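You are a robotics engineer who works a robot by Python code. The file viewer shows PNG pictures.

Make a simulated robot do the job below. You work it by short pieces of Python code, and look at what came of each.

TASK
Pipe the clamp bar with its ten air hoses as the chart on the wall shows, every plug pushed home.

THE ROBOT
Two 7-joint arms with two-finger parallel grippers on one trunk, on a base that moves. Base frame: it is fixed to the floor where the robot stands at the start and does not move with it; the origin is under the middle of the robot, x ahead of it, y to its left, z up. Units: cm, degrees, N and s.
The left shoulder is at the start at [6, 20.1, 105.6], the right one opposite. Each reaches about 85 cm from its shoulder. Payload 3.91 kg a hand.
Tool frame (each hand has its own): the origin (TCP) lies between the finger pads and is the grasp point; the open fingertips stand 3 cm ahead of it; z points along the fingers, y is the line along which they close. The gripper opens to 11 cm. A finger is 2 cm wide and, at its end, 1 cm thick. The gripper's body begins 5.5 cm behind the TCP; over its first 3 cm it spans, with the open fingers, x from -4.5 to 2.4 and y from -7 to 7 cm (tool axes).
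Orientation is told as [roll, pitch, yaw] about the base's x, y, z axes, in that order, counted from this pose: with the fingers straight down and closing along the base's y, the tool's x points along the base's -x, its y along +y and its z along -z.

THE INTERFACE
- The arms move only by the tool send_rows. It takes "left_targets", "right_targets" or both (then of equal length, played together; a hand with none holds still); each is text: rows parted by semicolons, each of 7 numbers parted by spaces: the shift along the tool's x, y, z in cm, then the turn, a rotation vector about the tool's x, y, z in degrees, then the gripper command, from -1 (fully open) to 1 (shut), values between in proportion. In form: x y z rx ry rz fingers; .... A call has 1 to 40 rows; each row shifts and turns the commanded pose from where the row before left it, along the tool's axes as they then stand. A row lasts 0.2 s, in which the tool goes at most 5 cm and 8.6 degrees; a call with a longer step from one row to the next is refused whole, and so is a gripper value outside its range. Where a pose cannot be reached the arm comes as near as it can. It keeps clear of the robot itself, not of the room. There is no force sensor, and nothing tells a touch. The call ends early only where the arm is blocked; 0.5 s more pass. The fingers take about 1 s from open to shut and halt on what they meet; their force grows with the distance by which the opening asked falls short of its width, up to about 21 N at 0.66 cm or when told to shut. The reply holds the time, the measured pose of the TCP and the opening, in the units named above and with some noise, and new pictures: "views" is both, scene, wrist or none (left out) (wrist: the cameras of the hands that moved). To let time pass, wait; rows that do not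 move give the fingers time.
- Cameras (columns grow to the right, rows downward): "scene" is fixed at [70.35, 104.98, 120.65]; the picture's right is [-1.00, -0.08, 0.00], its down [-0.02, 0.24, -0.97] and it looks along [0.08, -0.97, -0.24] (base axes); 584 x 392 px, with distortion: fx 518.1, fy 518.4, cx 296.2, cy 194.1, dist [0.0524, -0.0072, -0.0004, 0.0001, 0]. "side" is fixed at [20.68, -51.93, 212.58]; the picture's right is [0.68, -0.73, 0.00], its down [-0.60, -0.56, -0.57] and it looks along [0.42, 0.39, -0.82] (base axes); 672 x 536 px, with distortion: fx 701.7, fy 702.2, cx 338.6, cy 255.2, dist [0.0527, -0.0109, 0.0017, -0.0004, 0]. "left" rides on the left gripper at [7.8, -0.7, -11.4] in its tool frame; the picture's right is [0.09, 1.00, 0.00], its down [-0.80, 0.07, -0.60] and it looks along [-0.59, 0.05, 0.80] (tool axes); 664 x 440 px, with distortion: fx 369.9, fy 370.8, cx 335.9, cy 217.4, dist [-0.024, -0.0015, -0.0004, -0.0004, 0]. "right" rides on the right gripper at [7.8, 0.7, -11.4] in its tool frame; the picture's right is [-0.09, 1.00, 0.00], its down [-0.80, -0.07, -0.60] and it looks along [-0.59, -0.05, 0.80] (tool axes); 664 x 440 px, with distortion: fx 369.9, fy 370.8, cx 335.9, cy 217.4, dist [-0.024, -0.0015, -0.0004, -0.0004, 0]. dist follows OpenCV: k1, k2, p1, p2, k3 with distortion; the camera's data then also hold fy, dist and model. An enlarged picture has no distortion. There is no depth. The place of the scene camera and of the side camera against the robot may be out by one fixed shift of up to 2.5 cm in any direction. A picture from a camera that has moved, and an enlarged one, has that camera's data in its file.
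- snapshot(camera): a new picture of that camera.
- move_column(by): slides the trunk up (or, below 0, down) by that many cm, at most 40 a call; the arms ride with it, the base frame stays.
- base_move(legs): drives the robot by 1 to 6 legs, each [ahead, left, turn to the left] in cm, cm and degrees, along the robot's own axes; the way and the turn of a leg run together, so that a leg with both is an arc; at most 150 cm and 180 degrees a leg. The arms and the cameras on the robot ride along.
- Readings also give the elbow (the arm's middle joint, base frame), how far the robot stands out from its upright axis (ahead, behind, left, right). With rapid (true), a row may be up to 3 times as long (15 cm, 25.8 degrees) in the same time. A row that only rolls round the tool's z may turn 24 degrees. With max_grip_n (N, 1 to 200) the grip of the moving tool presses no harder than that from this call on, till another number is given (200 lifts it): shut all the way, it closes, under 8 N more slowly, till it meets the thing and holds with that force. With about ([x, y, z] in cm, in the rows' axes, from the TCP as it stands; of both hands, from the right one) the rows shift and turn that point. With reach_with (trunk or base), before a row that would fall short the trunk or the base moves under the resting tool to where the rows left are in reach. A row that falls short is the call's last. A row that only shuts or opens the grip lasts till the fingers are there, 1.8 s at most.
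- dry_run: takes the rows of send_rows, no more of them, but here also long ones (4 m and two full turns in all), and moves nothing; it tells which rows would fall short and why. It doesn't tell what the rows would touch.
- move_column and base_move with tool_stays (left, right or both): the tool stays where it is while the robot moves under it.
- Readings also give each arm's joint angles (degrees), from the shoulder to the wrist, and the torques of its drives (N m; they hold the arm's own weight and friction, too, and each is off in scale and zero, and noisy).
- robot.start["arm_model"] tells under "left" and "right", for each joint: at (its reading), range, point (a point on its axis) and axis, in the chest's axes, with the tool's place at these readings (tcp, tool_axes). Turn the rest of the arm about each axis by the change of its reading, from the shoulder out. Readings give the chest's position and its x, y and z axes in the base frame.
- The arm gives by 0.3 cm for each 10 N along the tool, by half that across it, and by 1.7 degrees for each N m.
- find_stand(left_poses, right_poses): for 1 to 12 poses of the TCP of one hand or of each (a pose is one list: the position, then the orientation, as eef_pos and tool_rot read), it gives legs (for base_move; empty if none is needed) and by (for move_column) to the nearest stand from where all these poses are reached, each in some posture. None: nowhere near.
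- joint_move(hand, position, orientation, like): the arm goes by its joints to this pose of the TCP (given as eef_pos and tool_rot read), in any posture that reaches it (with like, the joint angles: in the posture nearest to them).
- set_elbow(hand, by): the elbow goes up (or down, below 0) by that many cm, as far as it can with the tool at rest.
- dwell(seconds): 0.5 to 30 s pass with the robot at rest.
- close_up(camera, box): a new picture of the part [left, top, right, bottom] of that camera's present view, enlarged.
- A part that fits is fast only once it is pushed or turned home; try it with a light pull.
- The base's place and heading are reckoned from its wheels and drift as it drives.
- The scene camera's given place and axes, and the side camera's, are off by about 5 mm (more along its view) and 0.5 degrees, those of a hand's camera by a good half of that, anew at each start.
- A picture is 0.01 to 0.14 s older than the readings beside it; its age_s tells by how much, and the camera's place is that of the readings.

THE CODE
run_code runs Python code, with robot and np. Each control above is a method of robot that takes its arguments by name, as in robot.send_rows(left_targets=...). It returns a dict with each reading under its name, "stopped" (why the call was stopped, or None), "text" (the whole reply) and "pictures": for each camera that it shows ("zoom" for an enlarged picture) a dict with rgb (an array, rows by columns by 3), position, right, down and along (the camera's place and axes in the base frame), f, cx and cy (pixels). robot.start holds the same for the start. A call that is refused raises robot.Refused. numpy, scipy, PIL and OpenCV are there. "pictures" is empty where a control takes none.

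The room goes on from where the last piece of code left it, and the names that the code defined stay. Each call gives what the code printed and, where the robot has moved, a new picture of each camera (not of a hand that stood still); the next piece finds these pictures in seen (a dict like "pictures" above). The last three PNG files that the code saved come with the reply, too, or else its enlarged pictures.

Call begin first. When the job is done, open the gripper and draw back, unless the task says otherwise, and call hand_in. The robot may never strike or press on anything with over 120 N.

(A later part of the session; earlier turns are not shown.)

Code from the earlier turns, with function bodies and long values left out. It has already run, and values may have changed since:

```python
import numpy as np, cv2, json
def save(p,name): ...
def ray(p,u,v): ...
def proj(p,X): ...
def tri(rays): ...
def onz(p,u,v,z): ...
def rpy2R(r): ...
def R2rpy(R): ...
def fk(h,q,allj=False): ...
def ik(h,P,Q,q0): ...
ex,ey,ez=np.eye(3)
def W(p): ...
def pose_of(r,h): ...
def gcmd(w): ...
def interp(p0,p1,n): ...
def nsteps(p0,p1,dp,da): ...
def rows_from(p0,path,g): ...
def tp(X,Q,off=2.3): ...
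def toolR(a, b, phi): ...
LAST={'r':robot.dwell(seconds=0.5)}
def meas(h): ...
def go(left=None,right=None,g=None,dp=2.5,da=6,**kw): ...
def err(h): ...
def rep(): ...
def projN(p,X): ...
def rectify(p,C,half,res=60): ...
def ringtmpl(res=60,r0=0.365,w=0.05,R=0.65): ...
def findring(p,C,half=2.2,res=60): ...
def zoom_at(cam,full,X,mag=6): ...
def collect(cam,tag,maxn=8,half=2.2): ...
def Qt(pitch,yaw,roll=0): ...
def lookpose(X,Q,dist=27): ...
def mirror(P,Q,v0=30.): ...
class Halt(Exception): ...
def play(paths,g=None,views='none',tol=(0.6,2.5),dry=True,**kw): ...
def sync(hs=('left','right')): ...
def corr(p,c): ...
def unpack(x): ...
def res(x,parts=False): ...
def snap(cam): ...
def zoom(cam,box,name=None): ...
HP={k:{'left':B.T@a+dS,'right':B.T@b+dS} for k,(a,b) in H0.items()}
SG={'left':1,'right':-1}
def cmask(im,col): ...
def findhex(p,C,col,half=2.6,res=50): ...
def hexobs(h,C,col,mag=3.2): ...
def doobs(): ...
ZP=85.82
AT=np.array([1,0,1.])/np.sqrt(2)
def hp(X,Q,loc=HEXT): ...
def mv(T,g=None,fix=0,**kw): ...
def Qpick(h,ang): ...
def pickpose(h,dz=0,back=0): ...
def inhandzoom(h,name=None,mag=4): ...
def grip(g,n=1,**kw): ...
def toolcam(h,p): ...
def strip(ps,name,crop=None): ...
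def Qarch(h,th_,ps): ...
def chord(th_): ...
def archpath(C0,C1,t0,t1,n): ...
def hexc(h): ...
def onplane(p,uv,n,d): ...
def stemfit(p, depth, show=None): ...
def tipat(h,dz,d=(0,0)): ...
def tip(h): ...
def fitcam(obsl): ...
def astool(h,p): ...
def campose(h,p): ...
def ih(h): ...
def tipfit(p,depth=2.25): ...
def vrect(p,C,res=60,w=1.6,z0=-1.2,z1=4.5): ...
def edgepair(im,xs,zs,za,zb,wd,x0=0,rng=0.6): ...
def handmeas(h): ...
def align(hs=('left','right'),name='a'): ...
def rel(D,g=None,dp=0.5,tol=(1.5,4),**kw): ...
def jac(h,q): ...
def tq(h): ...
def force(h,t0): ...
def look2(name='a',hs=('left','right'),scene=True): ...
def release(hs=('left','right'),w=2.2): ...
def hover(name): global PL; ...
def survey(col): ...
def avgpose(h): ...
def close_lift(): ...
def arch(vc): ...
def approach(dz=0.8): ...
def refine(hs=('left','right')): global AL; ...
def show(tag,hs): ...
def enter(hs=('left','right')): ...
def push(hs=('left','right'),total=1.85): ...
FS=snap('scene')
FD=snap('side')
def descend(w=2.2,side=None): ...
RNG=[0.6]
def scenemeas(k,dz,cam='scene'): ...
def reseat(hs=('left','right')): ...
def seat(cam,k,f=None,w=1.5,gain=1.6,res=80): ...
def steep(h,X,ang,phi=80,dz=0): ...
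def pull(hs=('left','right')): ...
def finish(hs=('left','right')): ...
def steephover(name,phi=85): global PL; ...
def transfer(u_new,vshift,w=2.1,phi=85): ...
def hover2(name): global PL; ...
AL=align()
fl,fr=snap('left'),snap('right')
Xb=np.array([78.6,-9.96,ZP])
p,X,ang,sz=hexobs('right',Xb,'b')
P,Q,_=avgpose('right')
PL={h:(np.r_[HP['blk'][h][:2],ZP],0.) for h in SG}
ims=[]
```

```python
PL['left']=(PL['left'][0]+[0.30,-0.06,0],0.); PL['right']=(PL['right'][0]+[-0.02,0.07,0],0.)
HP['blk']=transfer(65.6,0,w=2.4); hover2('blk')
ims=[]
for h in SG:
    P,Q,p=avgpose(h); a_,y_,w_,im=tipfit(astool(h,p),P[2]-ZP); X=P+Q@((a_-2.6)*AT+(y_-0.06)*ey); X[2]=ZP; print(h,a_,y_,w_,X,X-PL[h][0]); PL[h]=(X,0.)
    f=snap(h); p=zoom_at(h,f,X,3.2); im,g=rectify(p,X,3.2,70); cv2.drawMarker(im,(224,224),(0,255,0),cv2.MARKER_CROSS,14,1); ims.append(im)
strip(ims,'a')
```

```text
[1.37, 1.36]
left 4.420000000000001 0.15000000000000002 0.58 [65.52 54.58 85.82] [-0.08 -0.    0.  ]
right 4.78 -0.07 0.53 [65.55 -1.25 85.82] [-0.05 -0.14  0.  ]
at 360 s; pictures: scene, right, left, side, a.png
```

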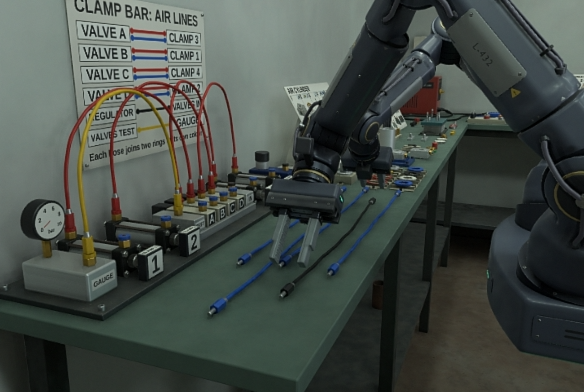

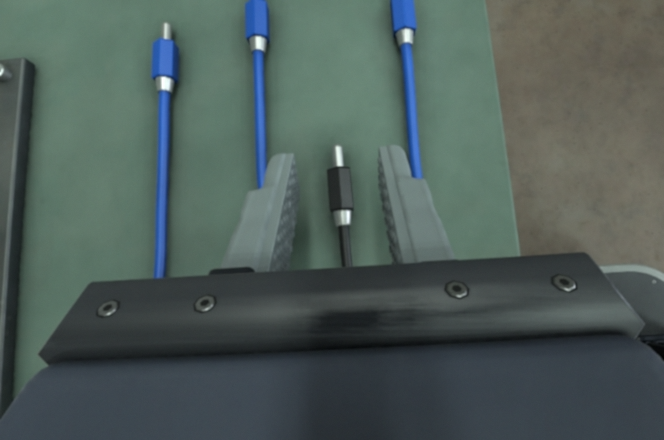

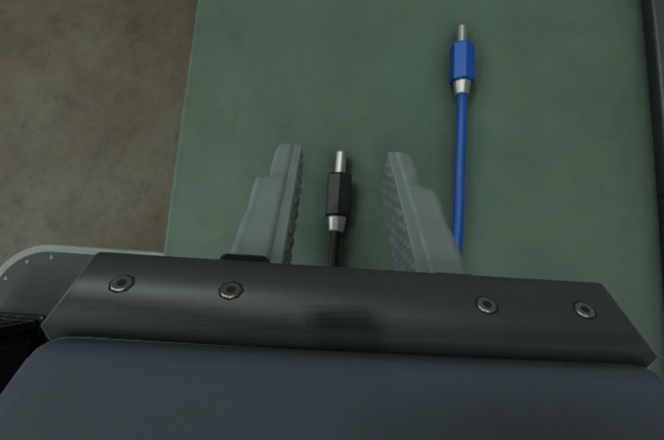

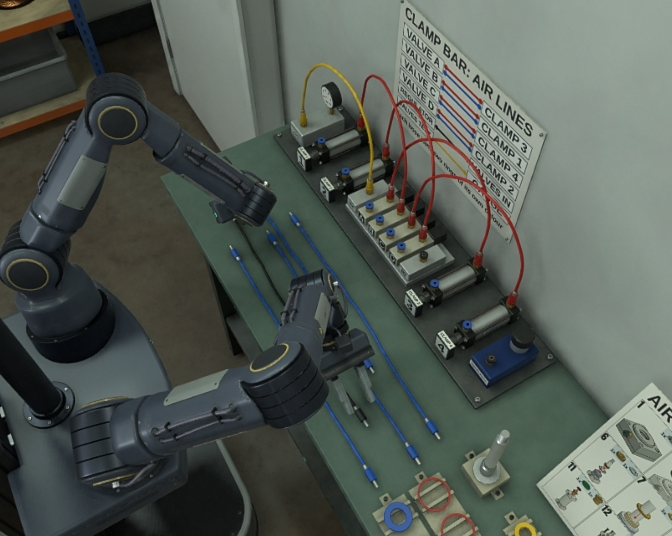

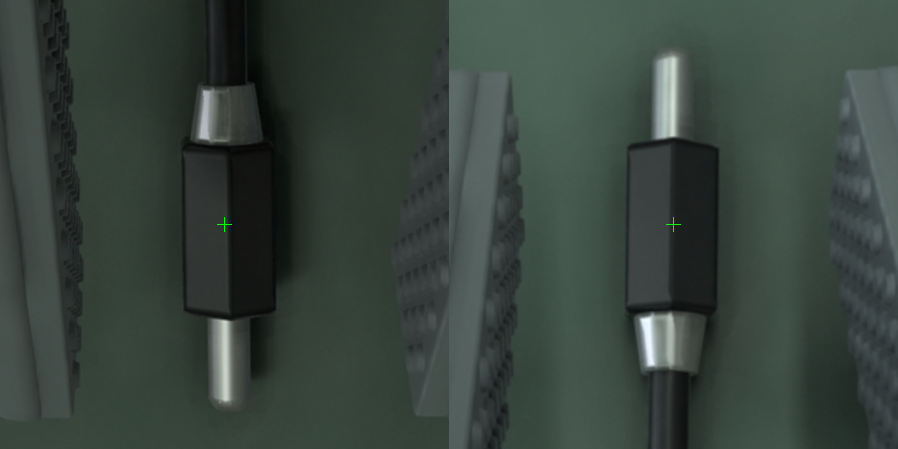

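```python
print('post top',tri([ray(FD,504,434),ray(FS,345,113)]))
descend(2.3); close_lift()
```

```text
post top (array([ 78.77, -21.6 , 104.99]), [0.24, 0.24])
left by pose [-0.15 -0.03 -1.25] by picture [-0.11 -0.12 -1.25] w 0.58
right by pose [-0.16 -0.12 -1.4 ] by picture [-0.13 -0.06 -1.4 ] w 0.53
left off [-0.18 -0.17  0.08] depth 2.28
right off [0.03 0.07 0.01] depth 2.24
left open 1.38 tip a 4.60 y 0.04 w 0.58
right open 1.37 tip a 4.58 y 0.01 w 0.54
left lifted: tip a 4.60 y 0.03 w 0.59
right lifted: tip a 4.59 y 0.01 w 0.54
at 366 s; pictures: scene, right, left, side, a.png, b.png
```

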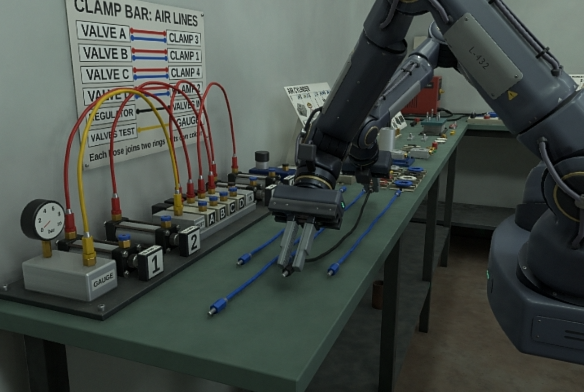

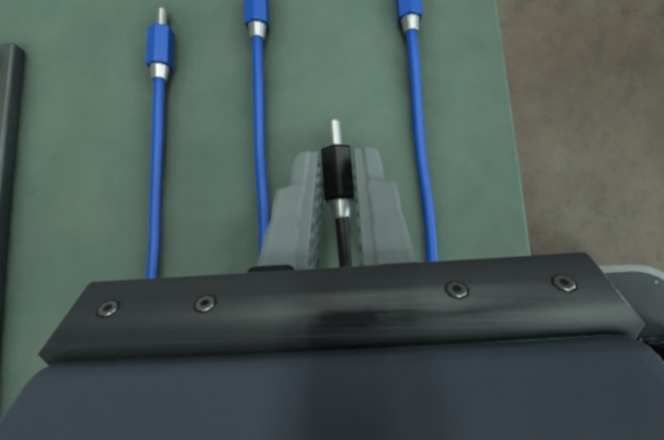

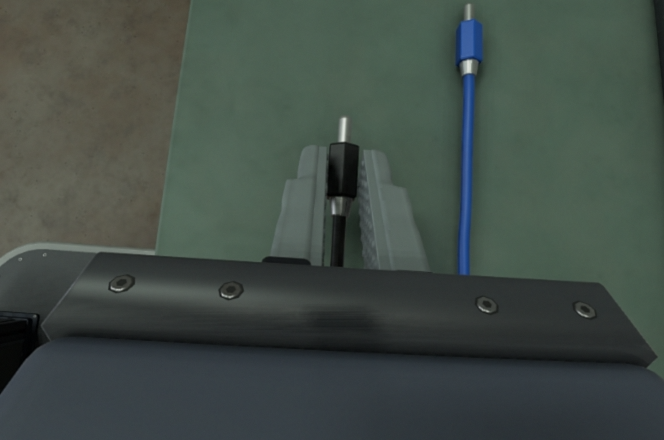

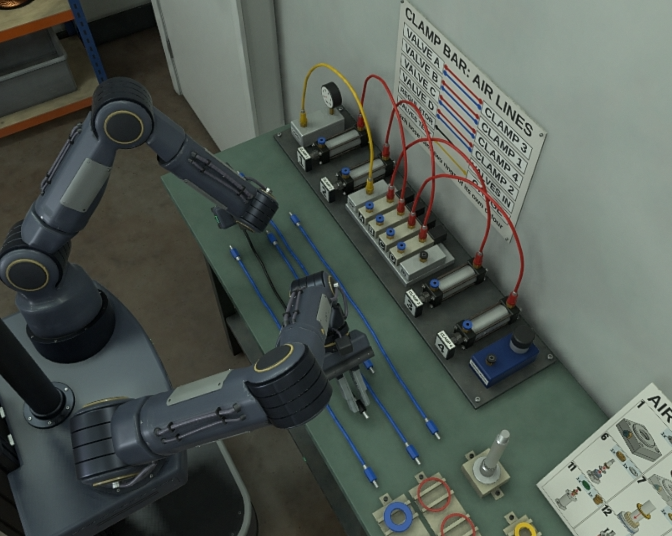

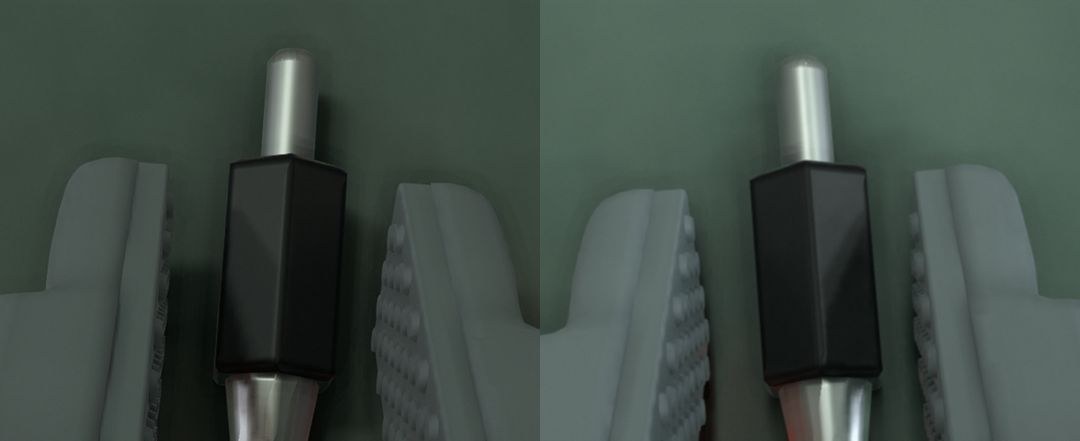

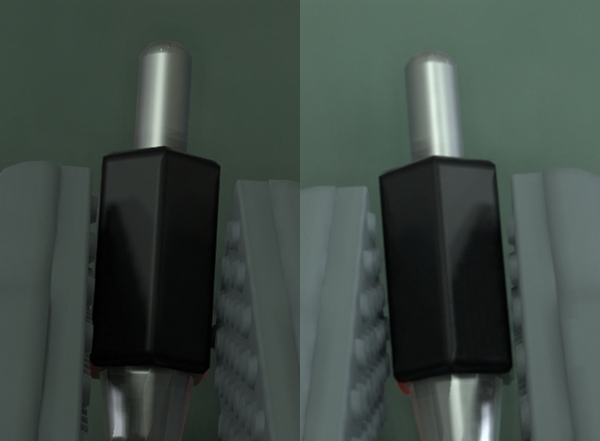

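```python
TG={'left':'IN','right':'R'}; RNG[0]=0.45
arch(20); approach(1.0); rep(); AL=align(name='c')
```

```text
left pos [91.2  19.62 98.04] err [-0.09  0.06  0.18] [-0.07  0.4  -0.37] open 1.38 q [-31.  69.  -4.  50. -54.  40.  60.] elb [ 53.  37. 122.]
right pos [88.84 -6.35 97.78] err [ 0.13 -0.04 -0.07] [ 0.07  0.1  -0.23] open 1.37 q [ 37.  47.  42.  76. -74.  30.  28.] elb [ 45. -13. 122.]
chest [ 19.98  28.63 105.53] clock 380.9
left IN ring 0.75 | by cam pose [-0.05 -0.08  1.12] | by ring [0.05 0.04] | by TCP [-0.12  0.04  1.16] | scene e -0.02 (32.9, 30.8, -0.03) -> du,dv [0.01 0.04] dz 1.14
right R ring 0.76 | by cam pose [ 0.19 -0.09  1.19] | by ring [-0.18 -0.11] | by TCP [ 0.12 -0.05  0.93] | scene e -0.09 (25.8, 15.4, -0.02) -> du,dv [ 0.15 -0.12] dz 1.02
at 381 s; pictures: scene, right, left, side, c.png
```

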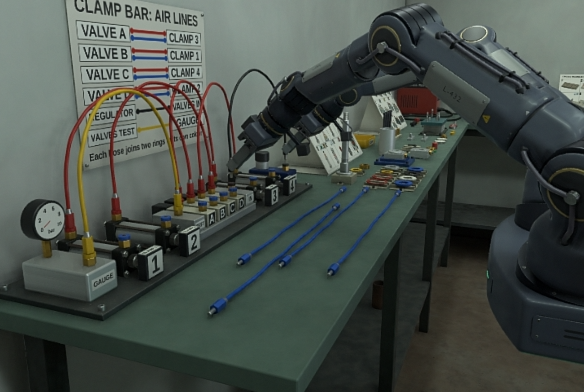

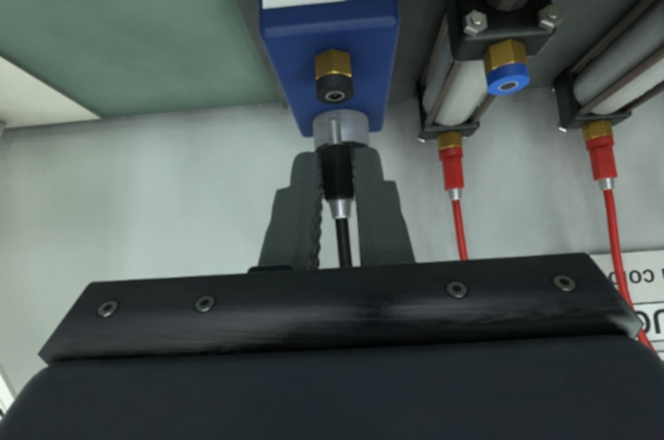

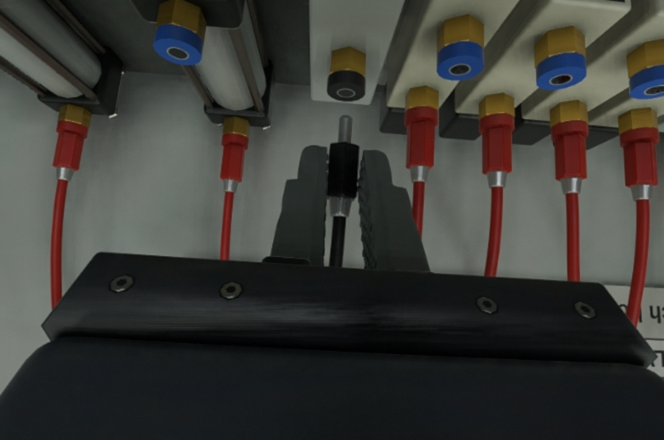

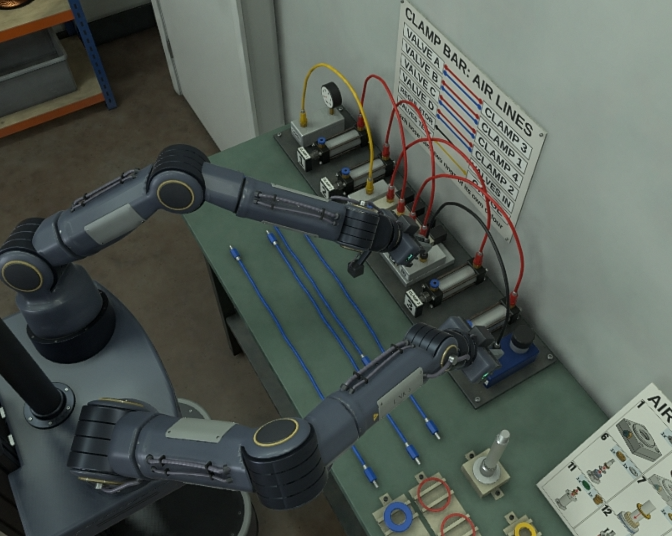

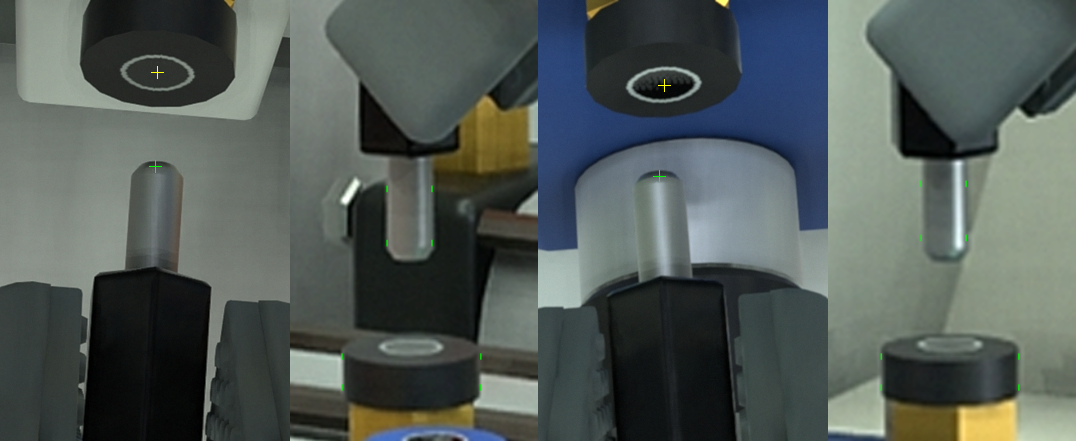

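```python
RNG[0]=0.25; refine(); finish()
```

```text
left IN ring 0.69 | by cam pose [0.03 0.03 0.29] | by ring [0.21 0.13] | by TCP [0.03 0.05 0.37] | scene e -0.10 (32.0, 32.7, -0.03) -> du,dv [0.05 0.12] dz 0.37
right R ring 0.69 | by cam pose [-0.08  0.09  0.43] | by ring [-0.09  0.  ] | by TCP [-0.09  0.01  0.39] | scene e 0.09 (26.3, 14.3, -0.02) -> du,dv [-0.09  0.  ] dz 0.43
left IN ring 0.68 | by cam pose [-0.12 -0.09  0.29] | by ring [0.03 0.  ] | by TCP [-0.11 -0.08  0.38] | scene e 0.04 (32.2, 30.8, -0.03) -> du,dv [-0.04 -0.  ] dz 0.32
right R ring 0.67 | by cam pose [0.07 0.06 0.42] | by ring [-0.07 -0.03] | by TCP [ 0.08 -0.04  0.42] | scene e -0.04 (26.7, 14.0, -0.02) -> du,dv [ 0.06 -0.04] dz 0.35
enter left [-0.06 -0.09 -0.25] F [ 2.2 -0.9 -0.8] right [-0.1   0.07 -0.26] F [-1.6  0.5  1.8]
enter left [-0.2   0.15 -0.52] F [-0.2  0.7  2.7] right [ 0.07 -0.02 -0.49] F [-0.8  0.9  4.5]
push left [-0.1  -0.06 -0.63] F [-0.5  1.1  2.8] right [ 0.09  0.02 -0.84] F [-1.5  1.   5.3]
push left [-0.08 -0.05 -0.87] F [-1.4  1.5  7. ] right [-0.04  0.01 -0.95] F [-2.6  0.4  9.7]
push left [-0.04 -0.05 -0.94] F [-1.4  1.5 10.8] right [ 0.   -0.07 -0.99] F [-1.   0.1 12.7]
push left [-0.06  0.01 -1.4 ] F [-1.9  1.4  9.5] right [ 0.03 -0.07 -1.5 ] F [-0.7 -1.  10.3]
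push left [-0.14 -0.08 -1.54] F [-1.4  1.7 10.6] right [ 0.02 -0.07 -1.52] F [-4.4 -0.5 14.4]
push left [-0.15 -0.08 -1.54] F [-2.2  2.  13.1] right [ 0.05 -0.05 -1.51] F [-3.5 -0.4 15.7]
ease left [-0.16 -0.08 -1.54] F [0.6 0.7 1.8] right [ 0.04 -0.06 -1.51] F [2.3 1.  3.3]
pull left [-0.12 -0.02 -1.51] F [ 1.6 -0.6 -7. ] right [ 0.07 -0.02 -1.55] F [ 0.6  1.8 -6.2]
reseat left [-0.1  -0.08 -1.43] F [-3.   3.1 12.7] right [ 0.13 -0.1  -1.51] F [-3.  -1.6 11.8]
neutral left [-0.1  -0.08 -1.43] F [-4.6  3.6  4.7] right [ 0.13 -0.09 -1.51] F [ 2.7 -2.5  2.3]
at 399 s; pictures: scene, right, left, side, b.png, c.png, a.png
```

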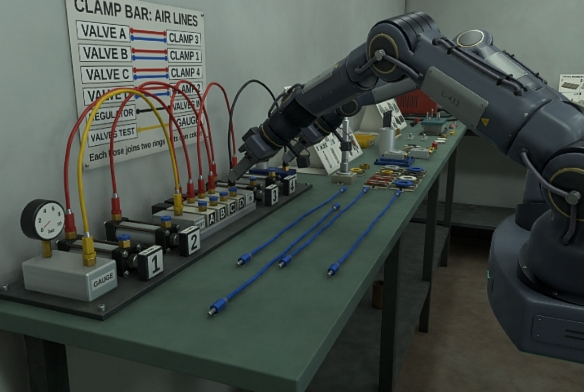

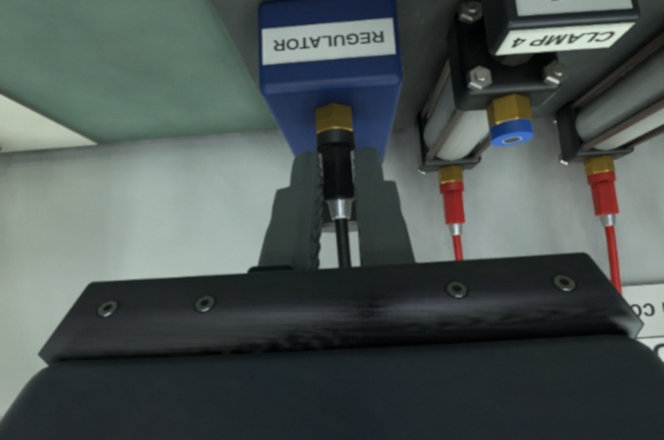

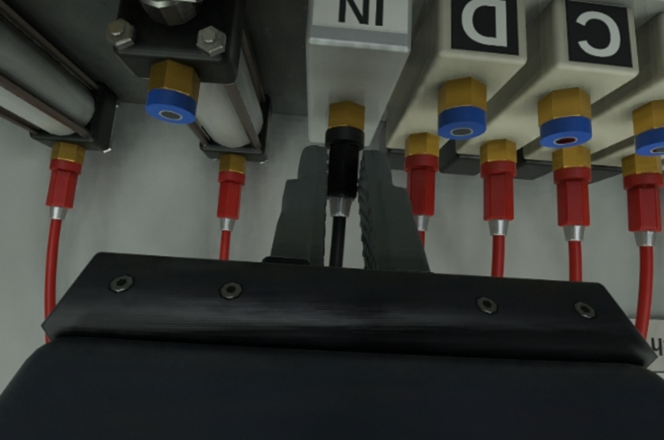

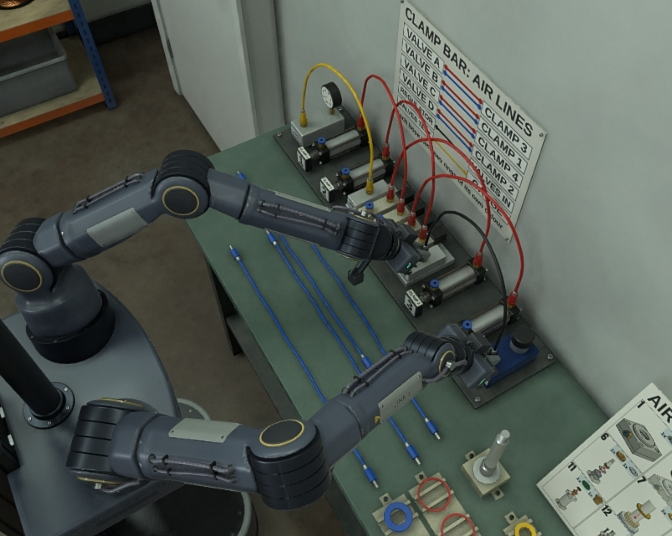

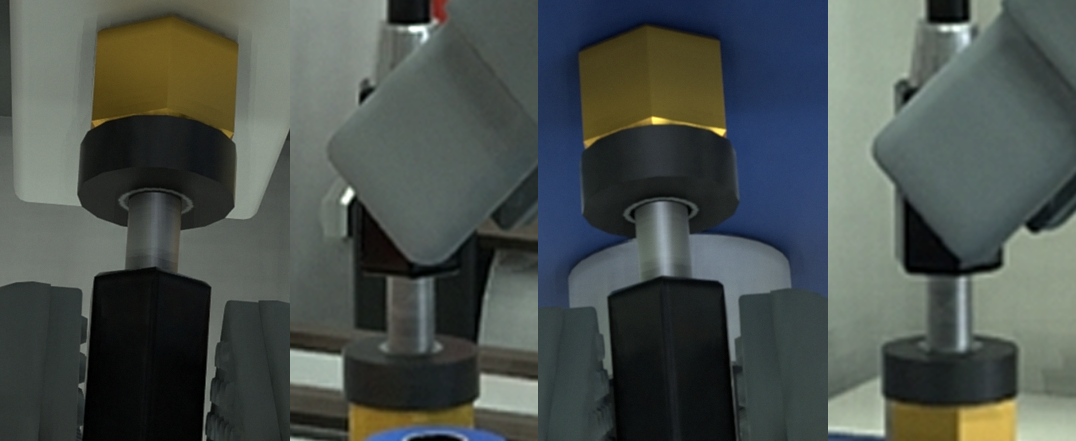

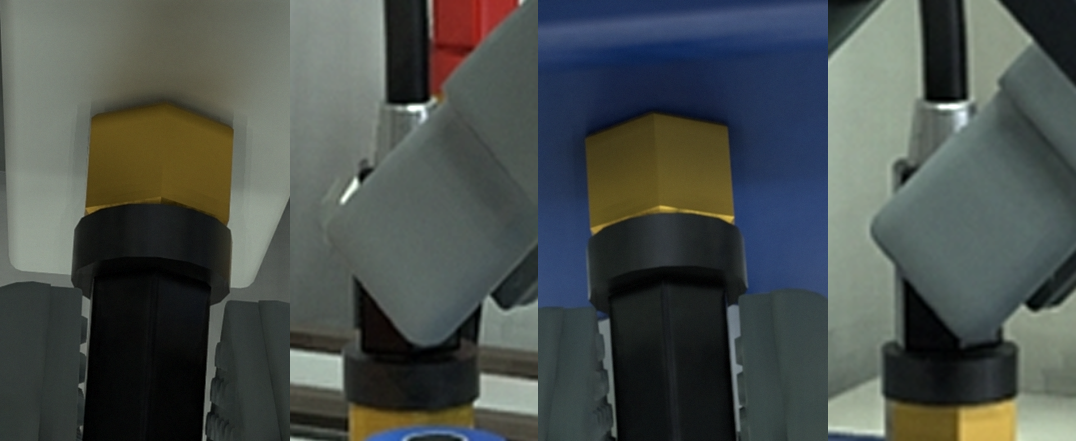

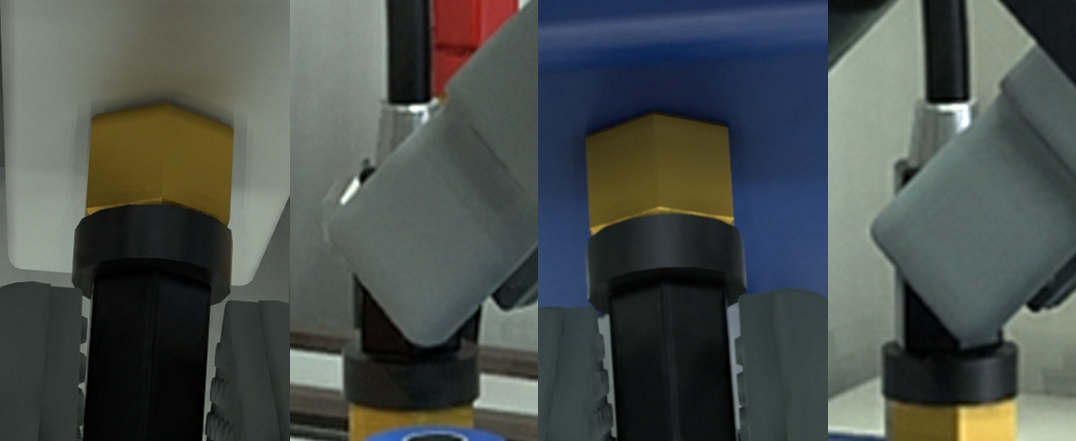

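```python
release()
fl,fr=snap('left'),snap('right')
strip([seat('left','IN',fl,gain=2.2),seat('right','R',fr,gain=2.2),seat('scene','IN',FS,gain=2.2),seat('scene','R',FS,gain=2.2)],'c')
rel({h:[-6,5,0] for h in SG},dp=2.5)
hover('b4'); survey('b'); rep()
```

```text
left [61.57 44.21 85.82] -0.0 [1.33 2.45] shift [ 0.12 -0.19  0.  ]
right [ 61.02 -11.57  85.82] -0.4 [1.33 2.45] shift [-0.08 -0.16  0.  ]
left pos [61.41 42.46 91.98] err [-0.03 -0.03 -0.07] [-0.   -0.    0.06] open 3.48 q [-30.  50.  -2. 102. -52.  79. -25.] elb [ 48.  44. 130.]
right pos [61.   -9.57 92.16] err [-0.12 -0.07  0.11] [ 0.1  -0.    0.06] open 3.49 q [ 37.  41.  42. 114. -93.  89. -35.] elb [ 43. -13. 125.]
chest [ 19.86  28.66 105.65] clock 412.6
at 413 s; pictures: scene, right, left, side, c.png, a.png
```

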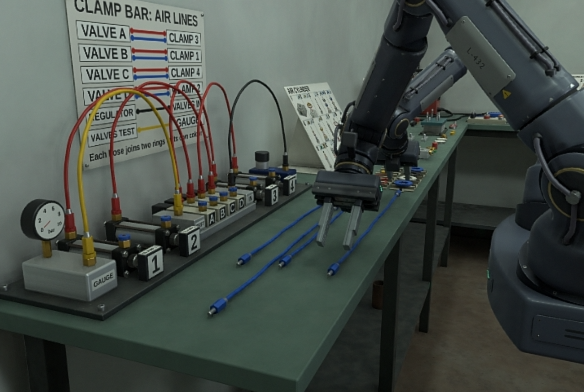

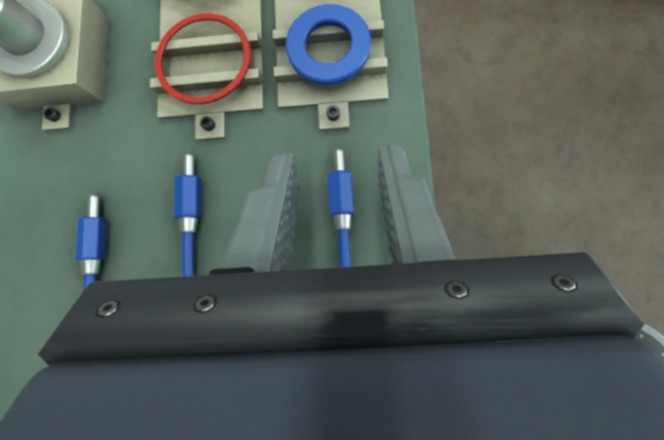

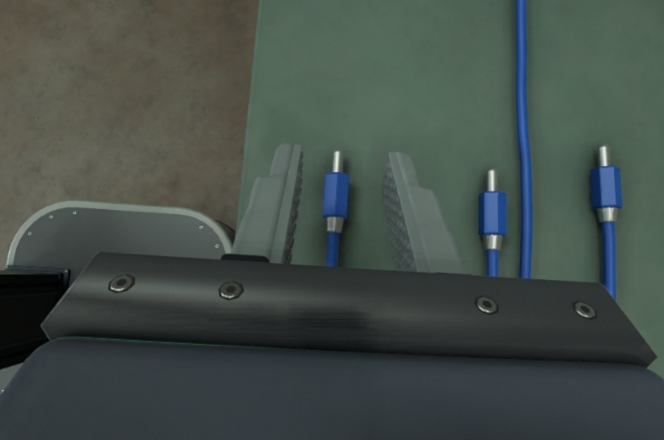

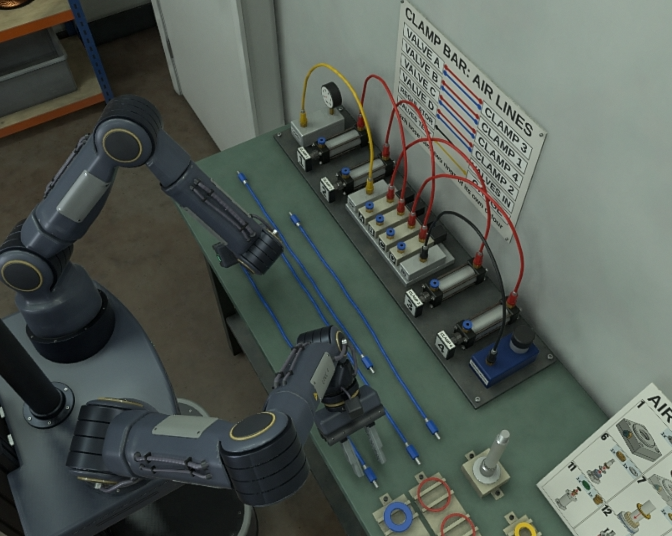

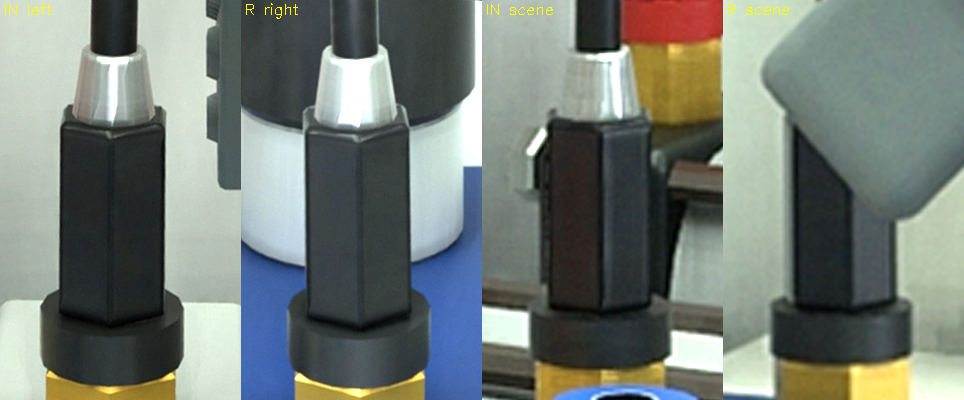

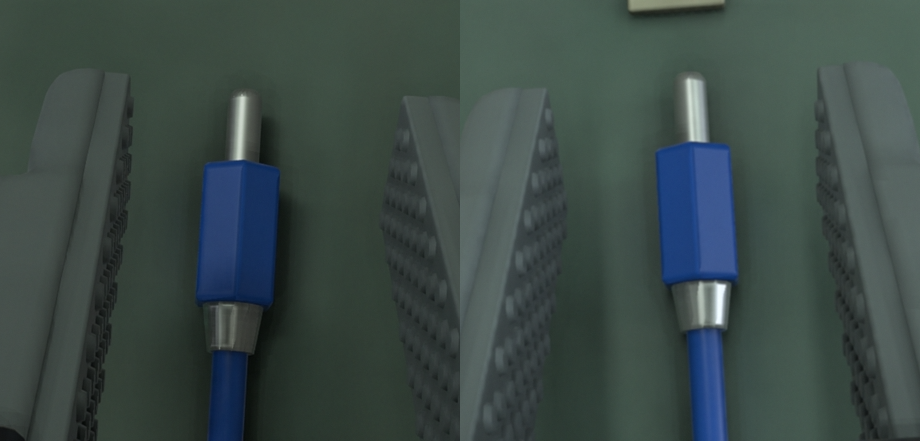

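```python
descend(2.3); close_lift()
TG={'left':'Ab','right':'3b'}; RNG[0]=0.45
arch(25); approach(1.0); rep(); AL=align(name='c')
```

```text
left by pose [ 0.1   0.04 -1.46] by picture [-0.15  0.   -1.46] w 0.55
right by pose [-0.05 -0.01 -1.45] by picture [ 0.03 -0.03 -1.45] w 0.54
left off [-0.19 -0.03 -0.12] depth 2.18
right off [ 0.04 -0.06 -0.05] depth 2.21
left open 1.38 tip a 4.48 y 0.03 w 0.55
right open 1.37 tip a 4.43 y 0.08 w 0.54
left lifted: tip a 4.48 y 0.03 w 0.57
right lifted: tip a 4.43 y 0.06 w 0.58
left pos [88.94 36.43 97.88] err [ 0.17 -0.04  0.14] [ 0.07  0.1  -0.13] open 1.38 q [-20.  50.  -7.  78. -65.  24.  64.] elb [ 51.  48. 129.]
right pos [89.29 12.63 97.78] err [ 0.06 -0.01  0.09] [0.57 0.2  0.06] open 1.37 q [  22.   58.   52.   80. -103.   48.   61.] elb [ 52.  -8. 119.]
chest [ 19.86  28.66 105.74] clock 430.9
left Ab ring 0.64 | by cam pose [ 0.32 -0.06  1.25] | by ring [ 0.18 -0.14] | by TCP [ 0.17 -0.04  1.14] | scene e -0.38 (39.7, 17.5, -0.04) -> du,dv [ 0.52 -0.12] dz 1.07
right 3b ring 0.66 | by cam pose [ 0.18 -0.03  0.95] | by ring [ 0.01 -0.07] | by TCP [0.05 0.04 1.08] | scene e -0.08 (13.7, 24.2, -0.04) -> du,dv [ 0.13 -0.08] dz 0.89
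at 431 s; pictures: scene, right, left, side, a.png, b.png, c.png
```

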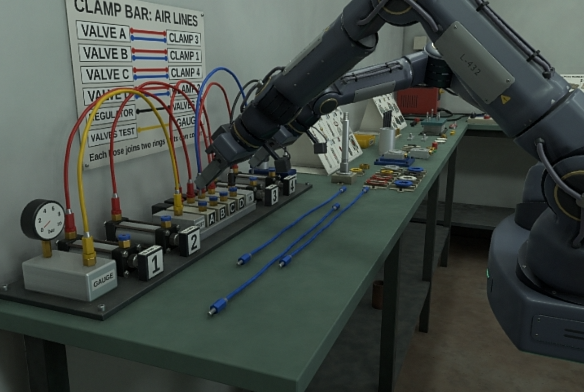

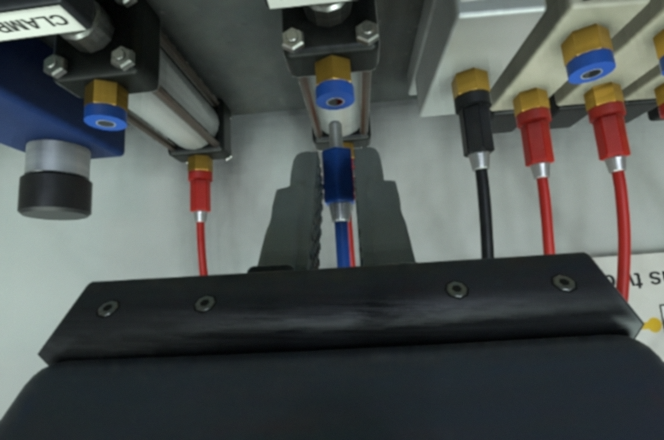

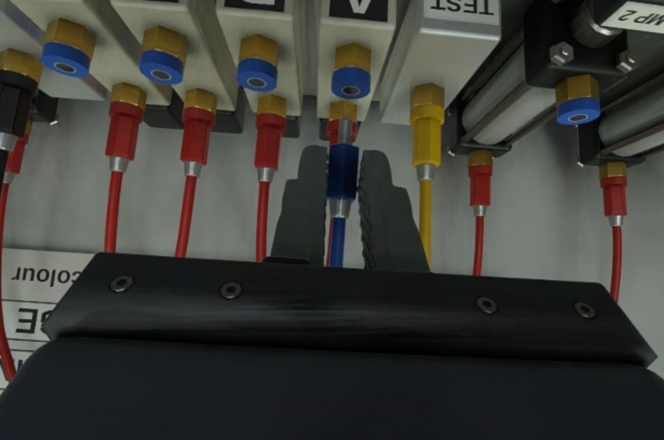

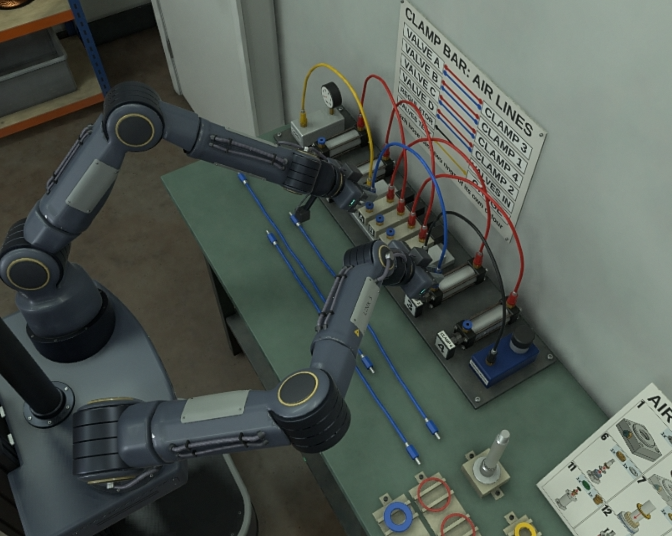

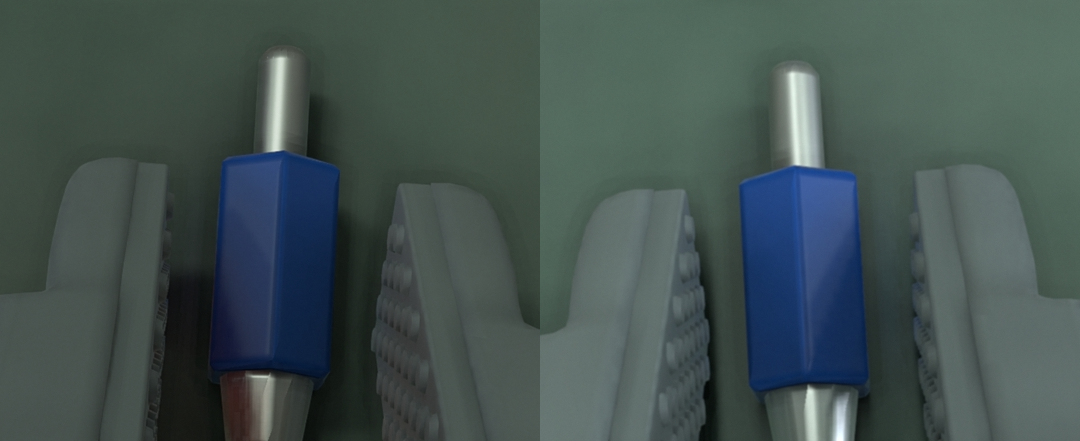

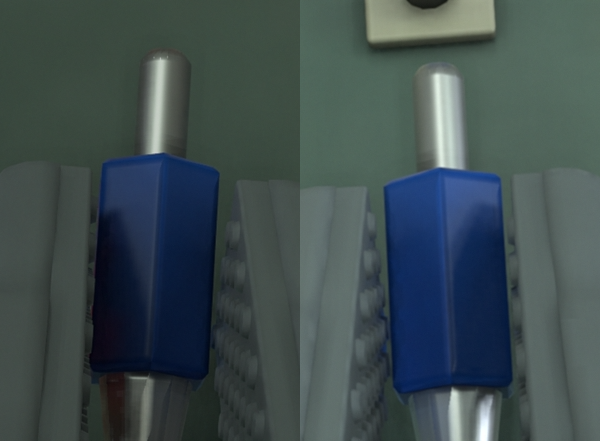

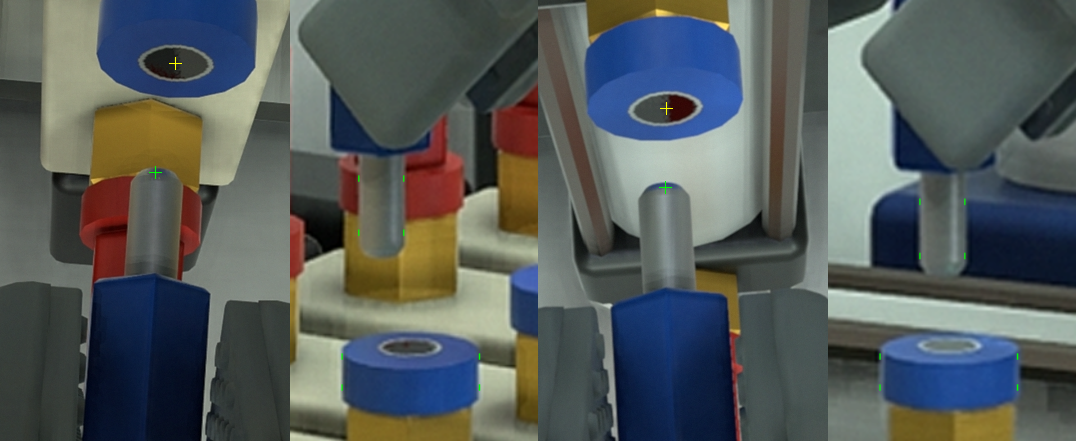

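```python
RNG[0]=0.25; refine(); finish()
```

```text
left Ab ring 0.51 | by cam pose [-0.12 -0.08  0.53] | by ring [-0.31 -0.05] | by TCP [-0.28 -0.08  0.54] | scene e 0.04 (43.4, 11.9, -0.04) -> du,dv [-0.02 -0.03] dz 0.40
right 3b ring 0.6 | by cam pose [-0.13  0.03  0.51] | by ring [-0.2  -0.09] | by TCP [-0.12 -0.15  0.29] | scene e 0.12 (13.7, 24.8, -0.04) -> du,dv [-0.08 -0.09] dz 0.45
enter left [-0.25 -0.1  -0.21] F [-1.6 -0.8  2.3] right [-0.21  0.04 -0.29] F [-0.3 -0.7  1.6]
enter left [-0.28 -0.05 -0.34] F [-1.2 -1.   4.8] right [-0.14  0.01 -0.38] F [-0.  -0.9  4.8]
push left [-0.16 -0.05 -0.65] F [-1.1  0.3  6. ] right [-0.06 -0.03 -0.85] F [ 1.5 -0.6  4.4]
push left [-0.24 -0.09 -0.88] F [-4.4  0.3 11.2] right [-0.12 -0.   -0.97] F [-2.8 -2.2 10.6]
push left [-0.24 -0.05 -1.02] F [-3.   0.5 14.6] right [-0.07 -0.02 -0.97] F [-3.1 -2.8 13.8]
push left [-0.18 -0.06 -1.46] F [ 0.3 -1.4 10.6] right [-0.11 -0.12 -1.55] F [-0.8 -1.7 10.9]
push left [-0.18 -0.07 -1.46] F [-3.6  0.2 14.8] right [-0.11 -0.12 -1.55] F [-0.6 -2.2 15.2]
push left [-0.16 -0.05 -1.46] F [-5.5  0.3 18.1] right [-0.11 -0.11 -1.56] F [-2.3 -3.5 19.9]
ease left [-0.17 -0.07 -1.47] F [-0.5 -0.8  5.8] right [-0.11 -0.13 -1.57] F [ 1.7 -0.8  5.6]
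pull left [-0.31 -0.06 -1.38] F [-1.1 -2.  -5.3] right [ 0.   -0.04 -1.55] F [-3.4 -0.1 -6.9]
reseat left [-0.35 -0.03 -1.31] F [-2.4 -0.9 10.2] right [ 0.04 -0.04 -1.56] F [-2.3 -2.3 13.3]
neutral left [-0.35 -0.04 -1.31] F [ 2.6 -2.5 -0.3] right [ 0.01 -0.05 -1.57] F [ 1.3 -0.4  2.4]
at 449 s; pictures: scene, right, left, side, b.png, c.png, a.png
```

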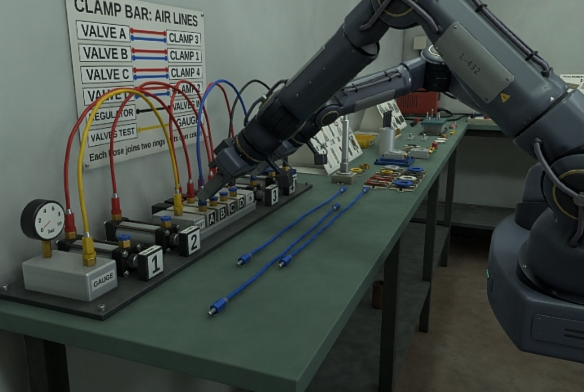

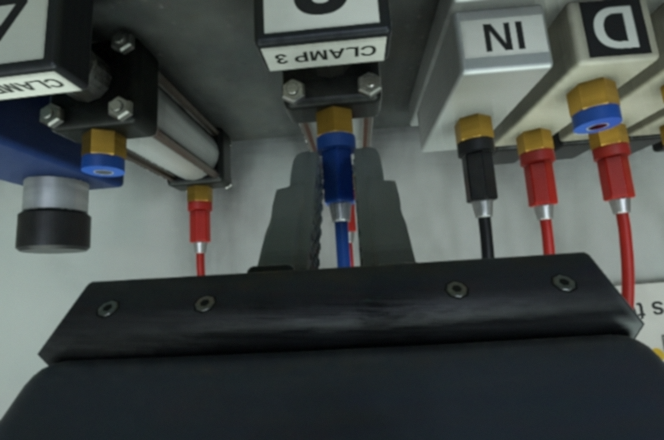

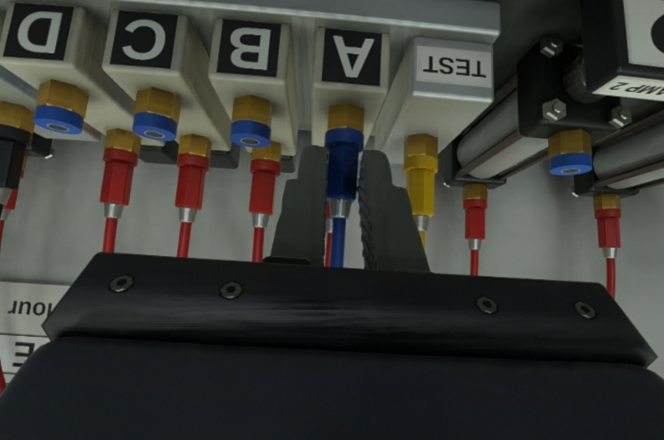

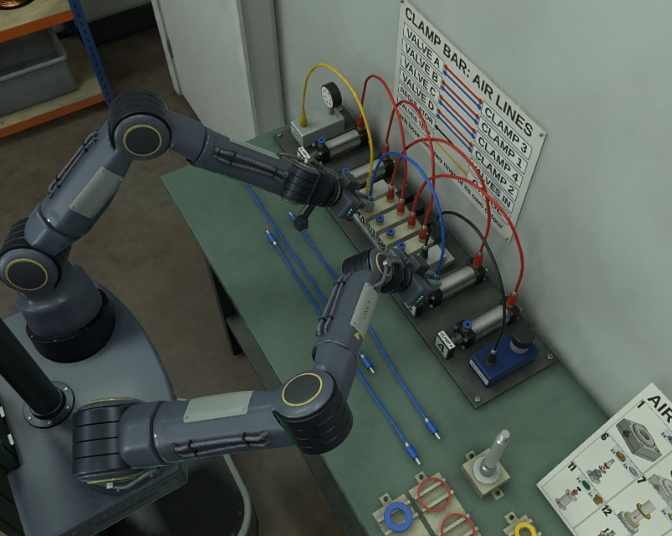

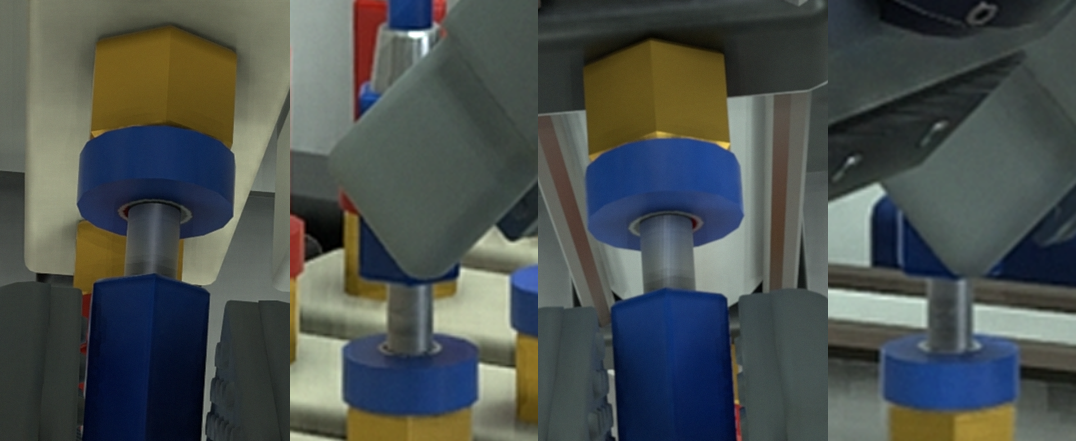

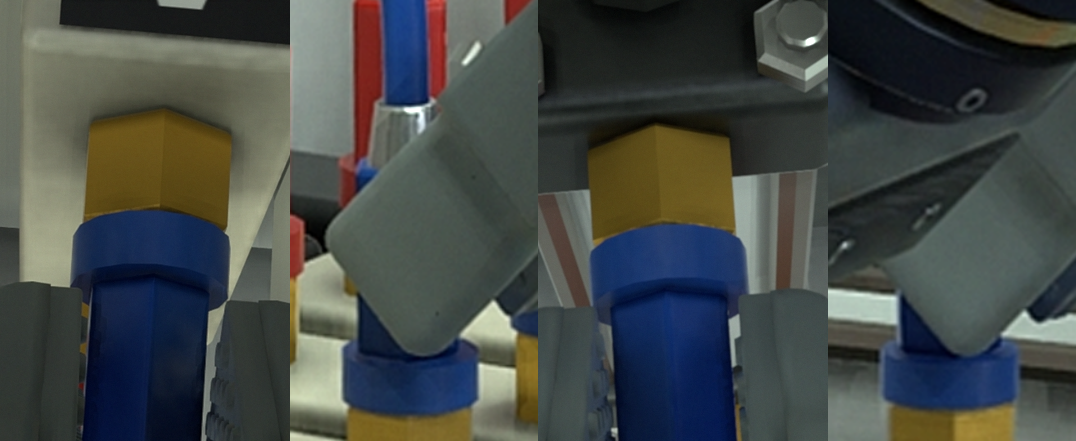

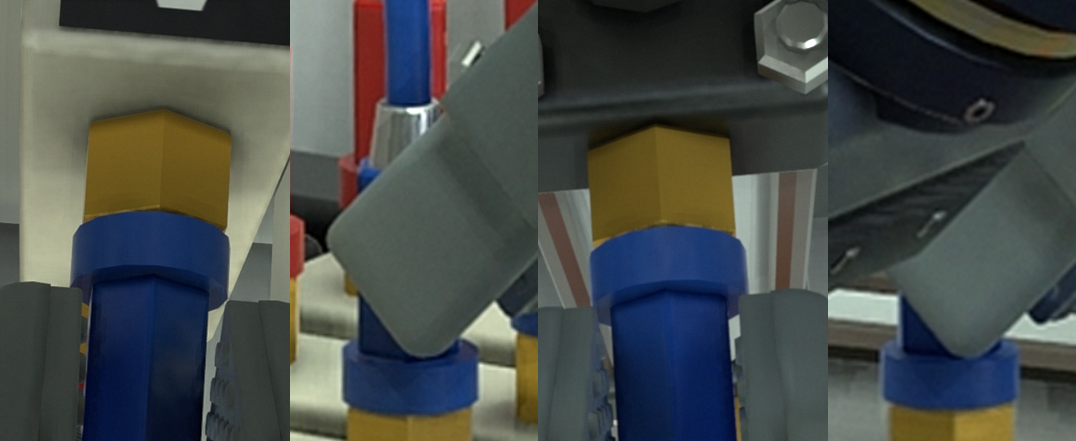

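```python
release()
fl,fr=snap('left'),snap('right')
strip([seat('left','Ab',fl),seat('right','3b',fr),seat('scene','Ab',FS)],'c')
LAST['r']=robot.set_elbow(hand='right',by=7); sync(); rep()
hover('b3'); survey('b'); rep()
```

```text
left pos [ 77.8   36.54 101.85] err [0. 0. 0.] [0. 0. 0.] open 2.18 q [-34.  34. -16. 102. -74.  23.  81.] elb [ 42.  48. 136.]
right pos [ 77.79  12.71 101.5 ] err [0. 0. 0.] [0. 0. 0.] open 2.16 q [  9.  30.  27. 106. -92.  33.  78.] elb [ 42.  -4. 132.]
chest [ 19.67  28.64 105.44] clock 453.6
left [70.45 43.81 85.82] 0.0 [1.33 2.45] shift [ 0.2  -0.02  0.  ]
right [ 69.73 -12.08  85.82] -0.6 [1.32 2.45] shift [-0.1  -0.16  0.  ]
left pos [70.19 41.76 92.04] err [-0.05 -0.16 -0.01] [0.2  0.21 0.24] open 3.46 q [-24.  58.   2.  82. -57.  86. -35.] elb [ 52.  44. 126.]
right pos [ 69.92 -10.16  92.07] err [ 0.07 -0.16  0.02] [ 0.2  -0.07 -0.01] open 3.48 q [ 19.  44.  22.  94. -86.  81. -45.] elb [ 48.  -7. 125.]
chest [ 19.89  28.62 105.67] clock 460.5
at 461 s; pictures: scene, right, left, side, c.png, a.png
```

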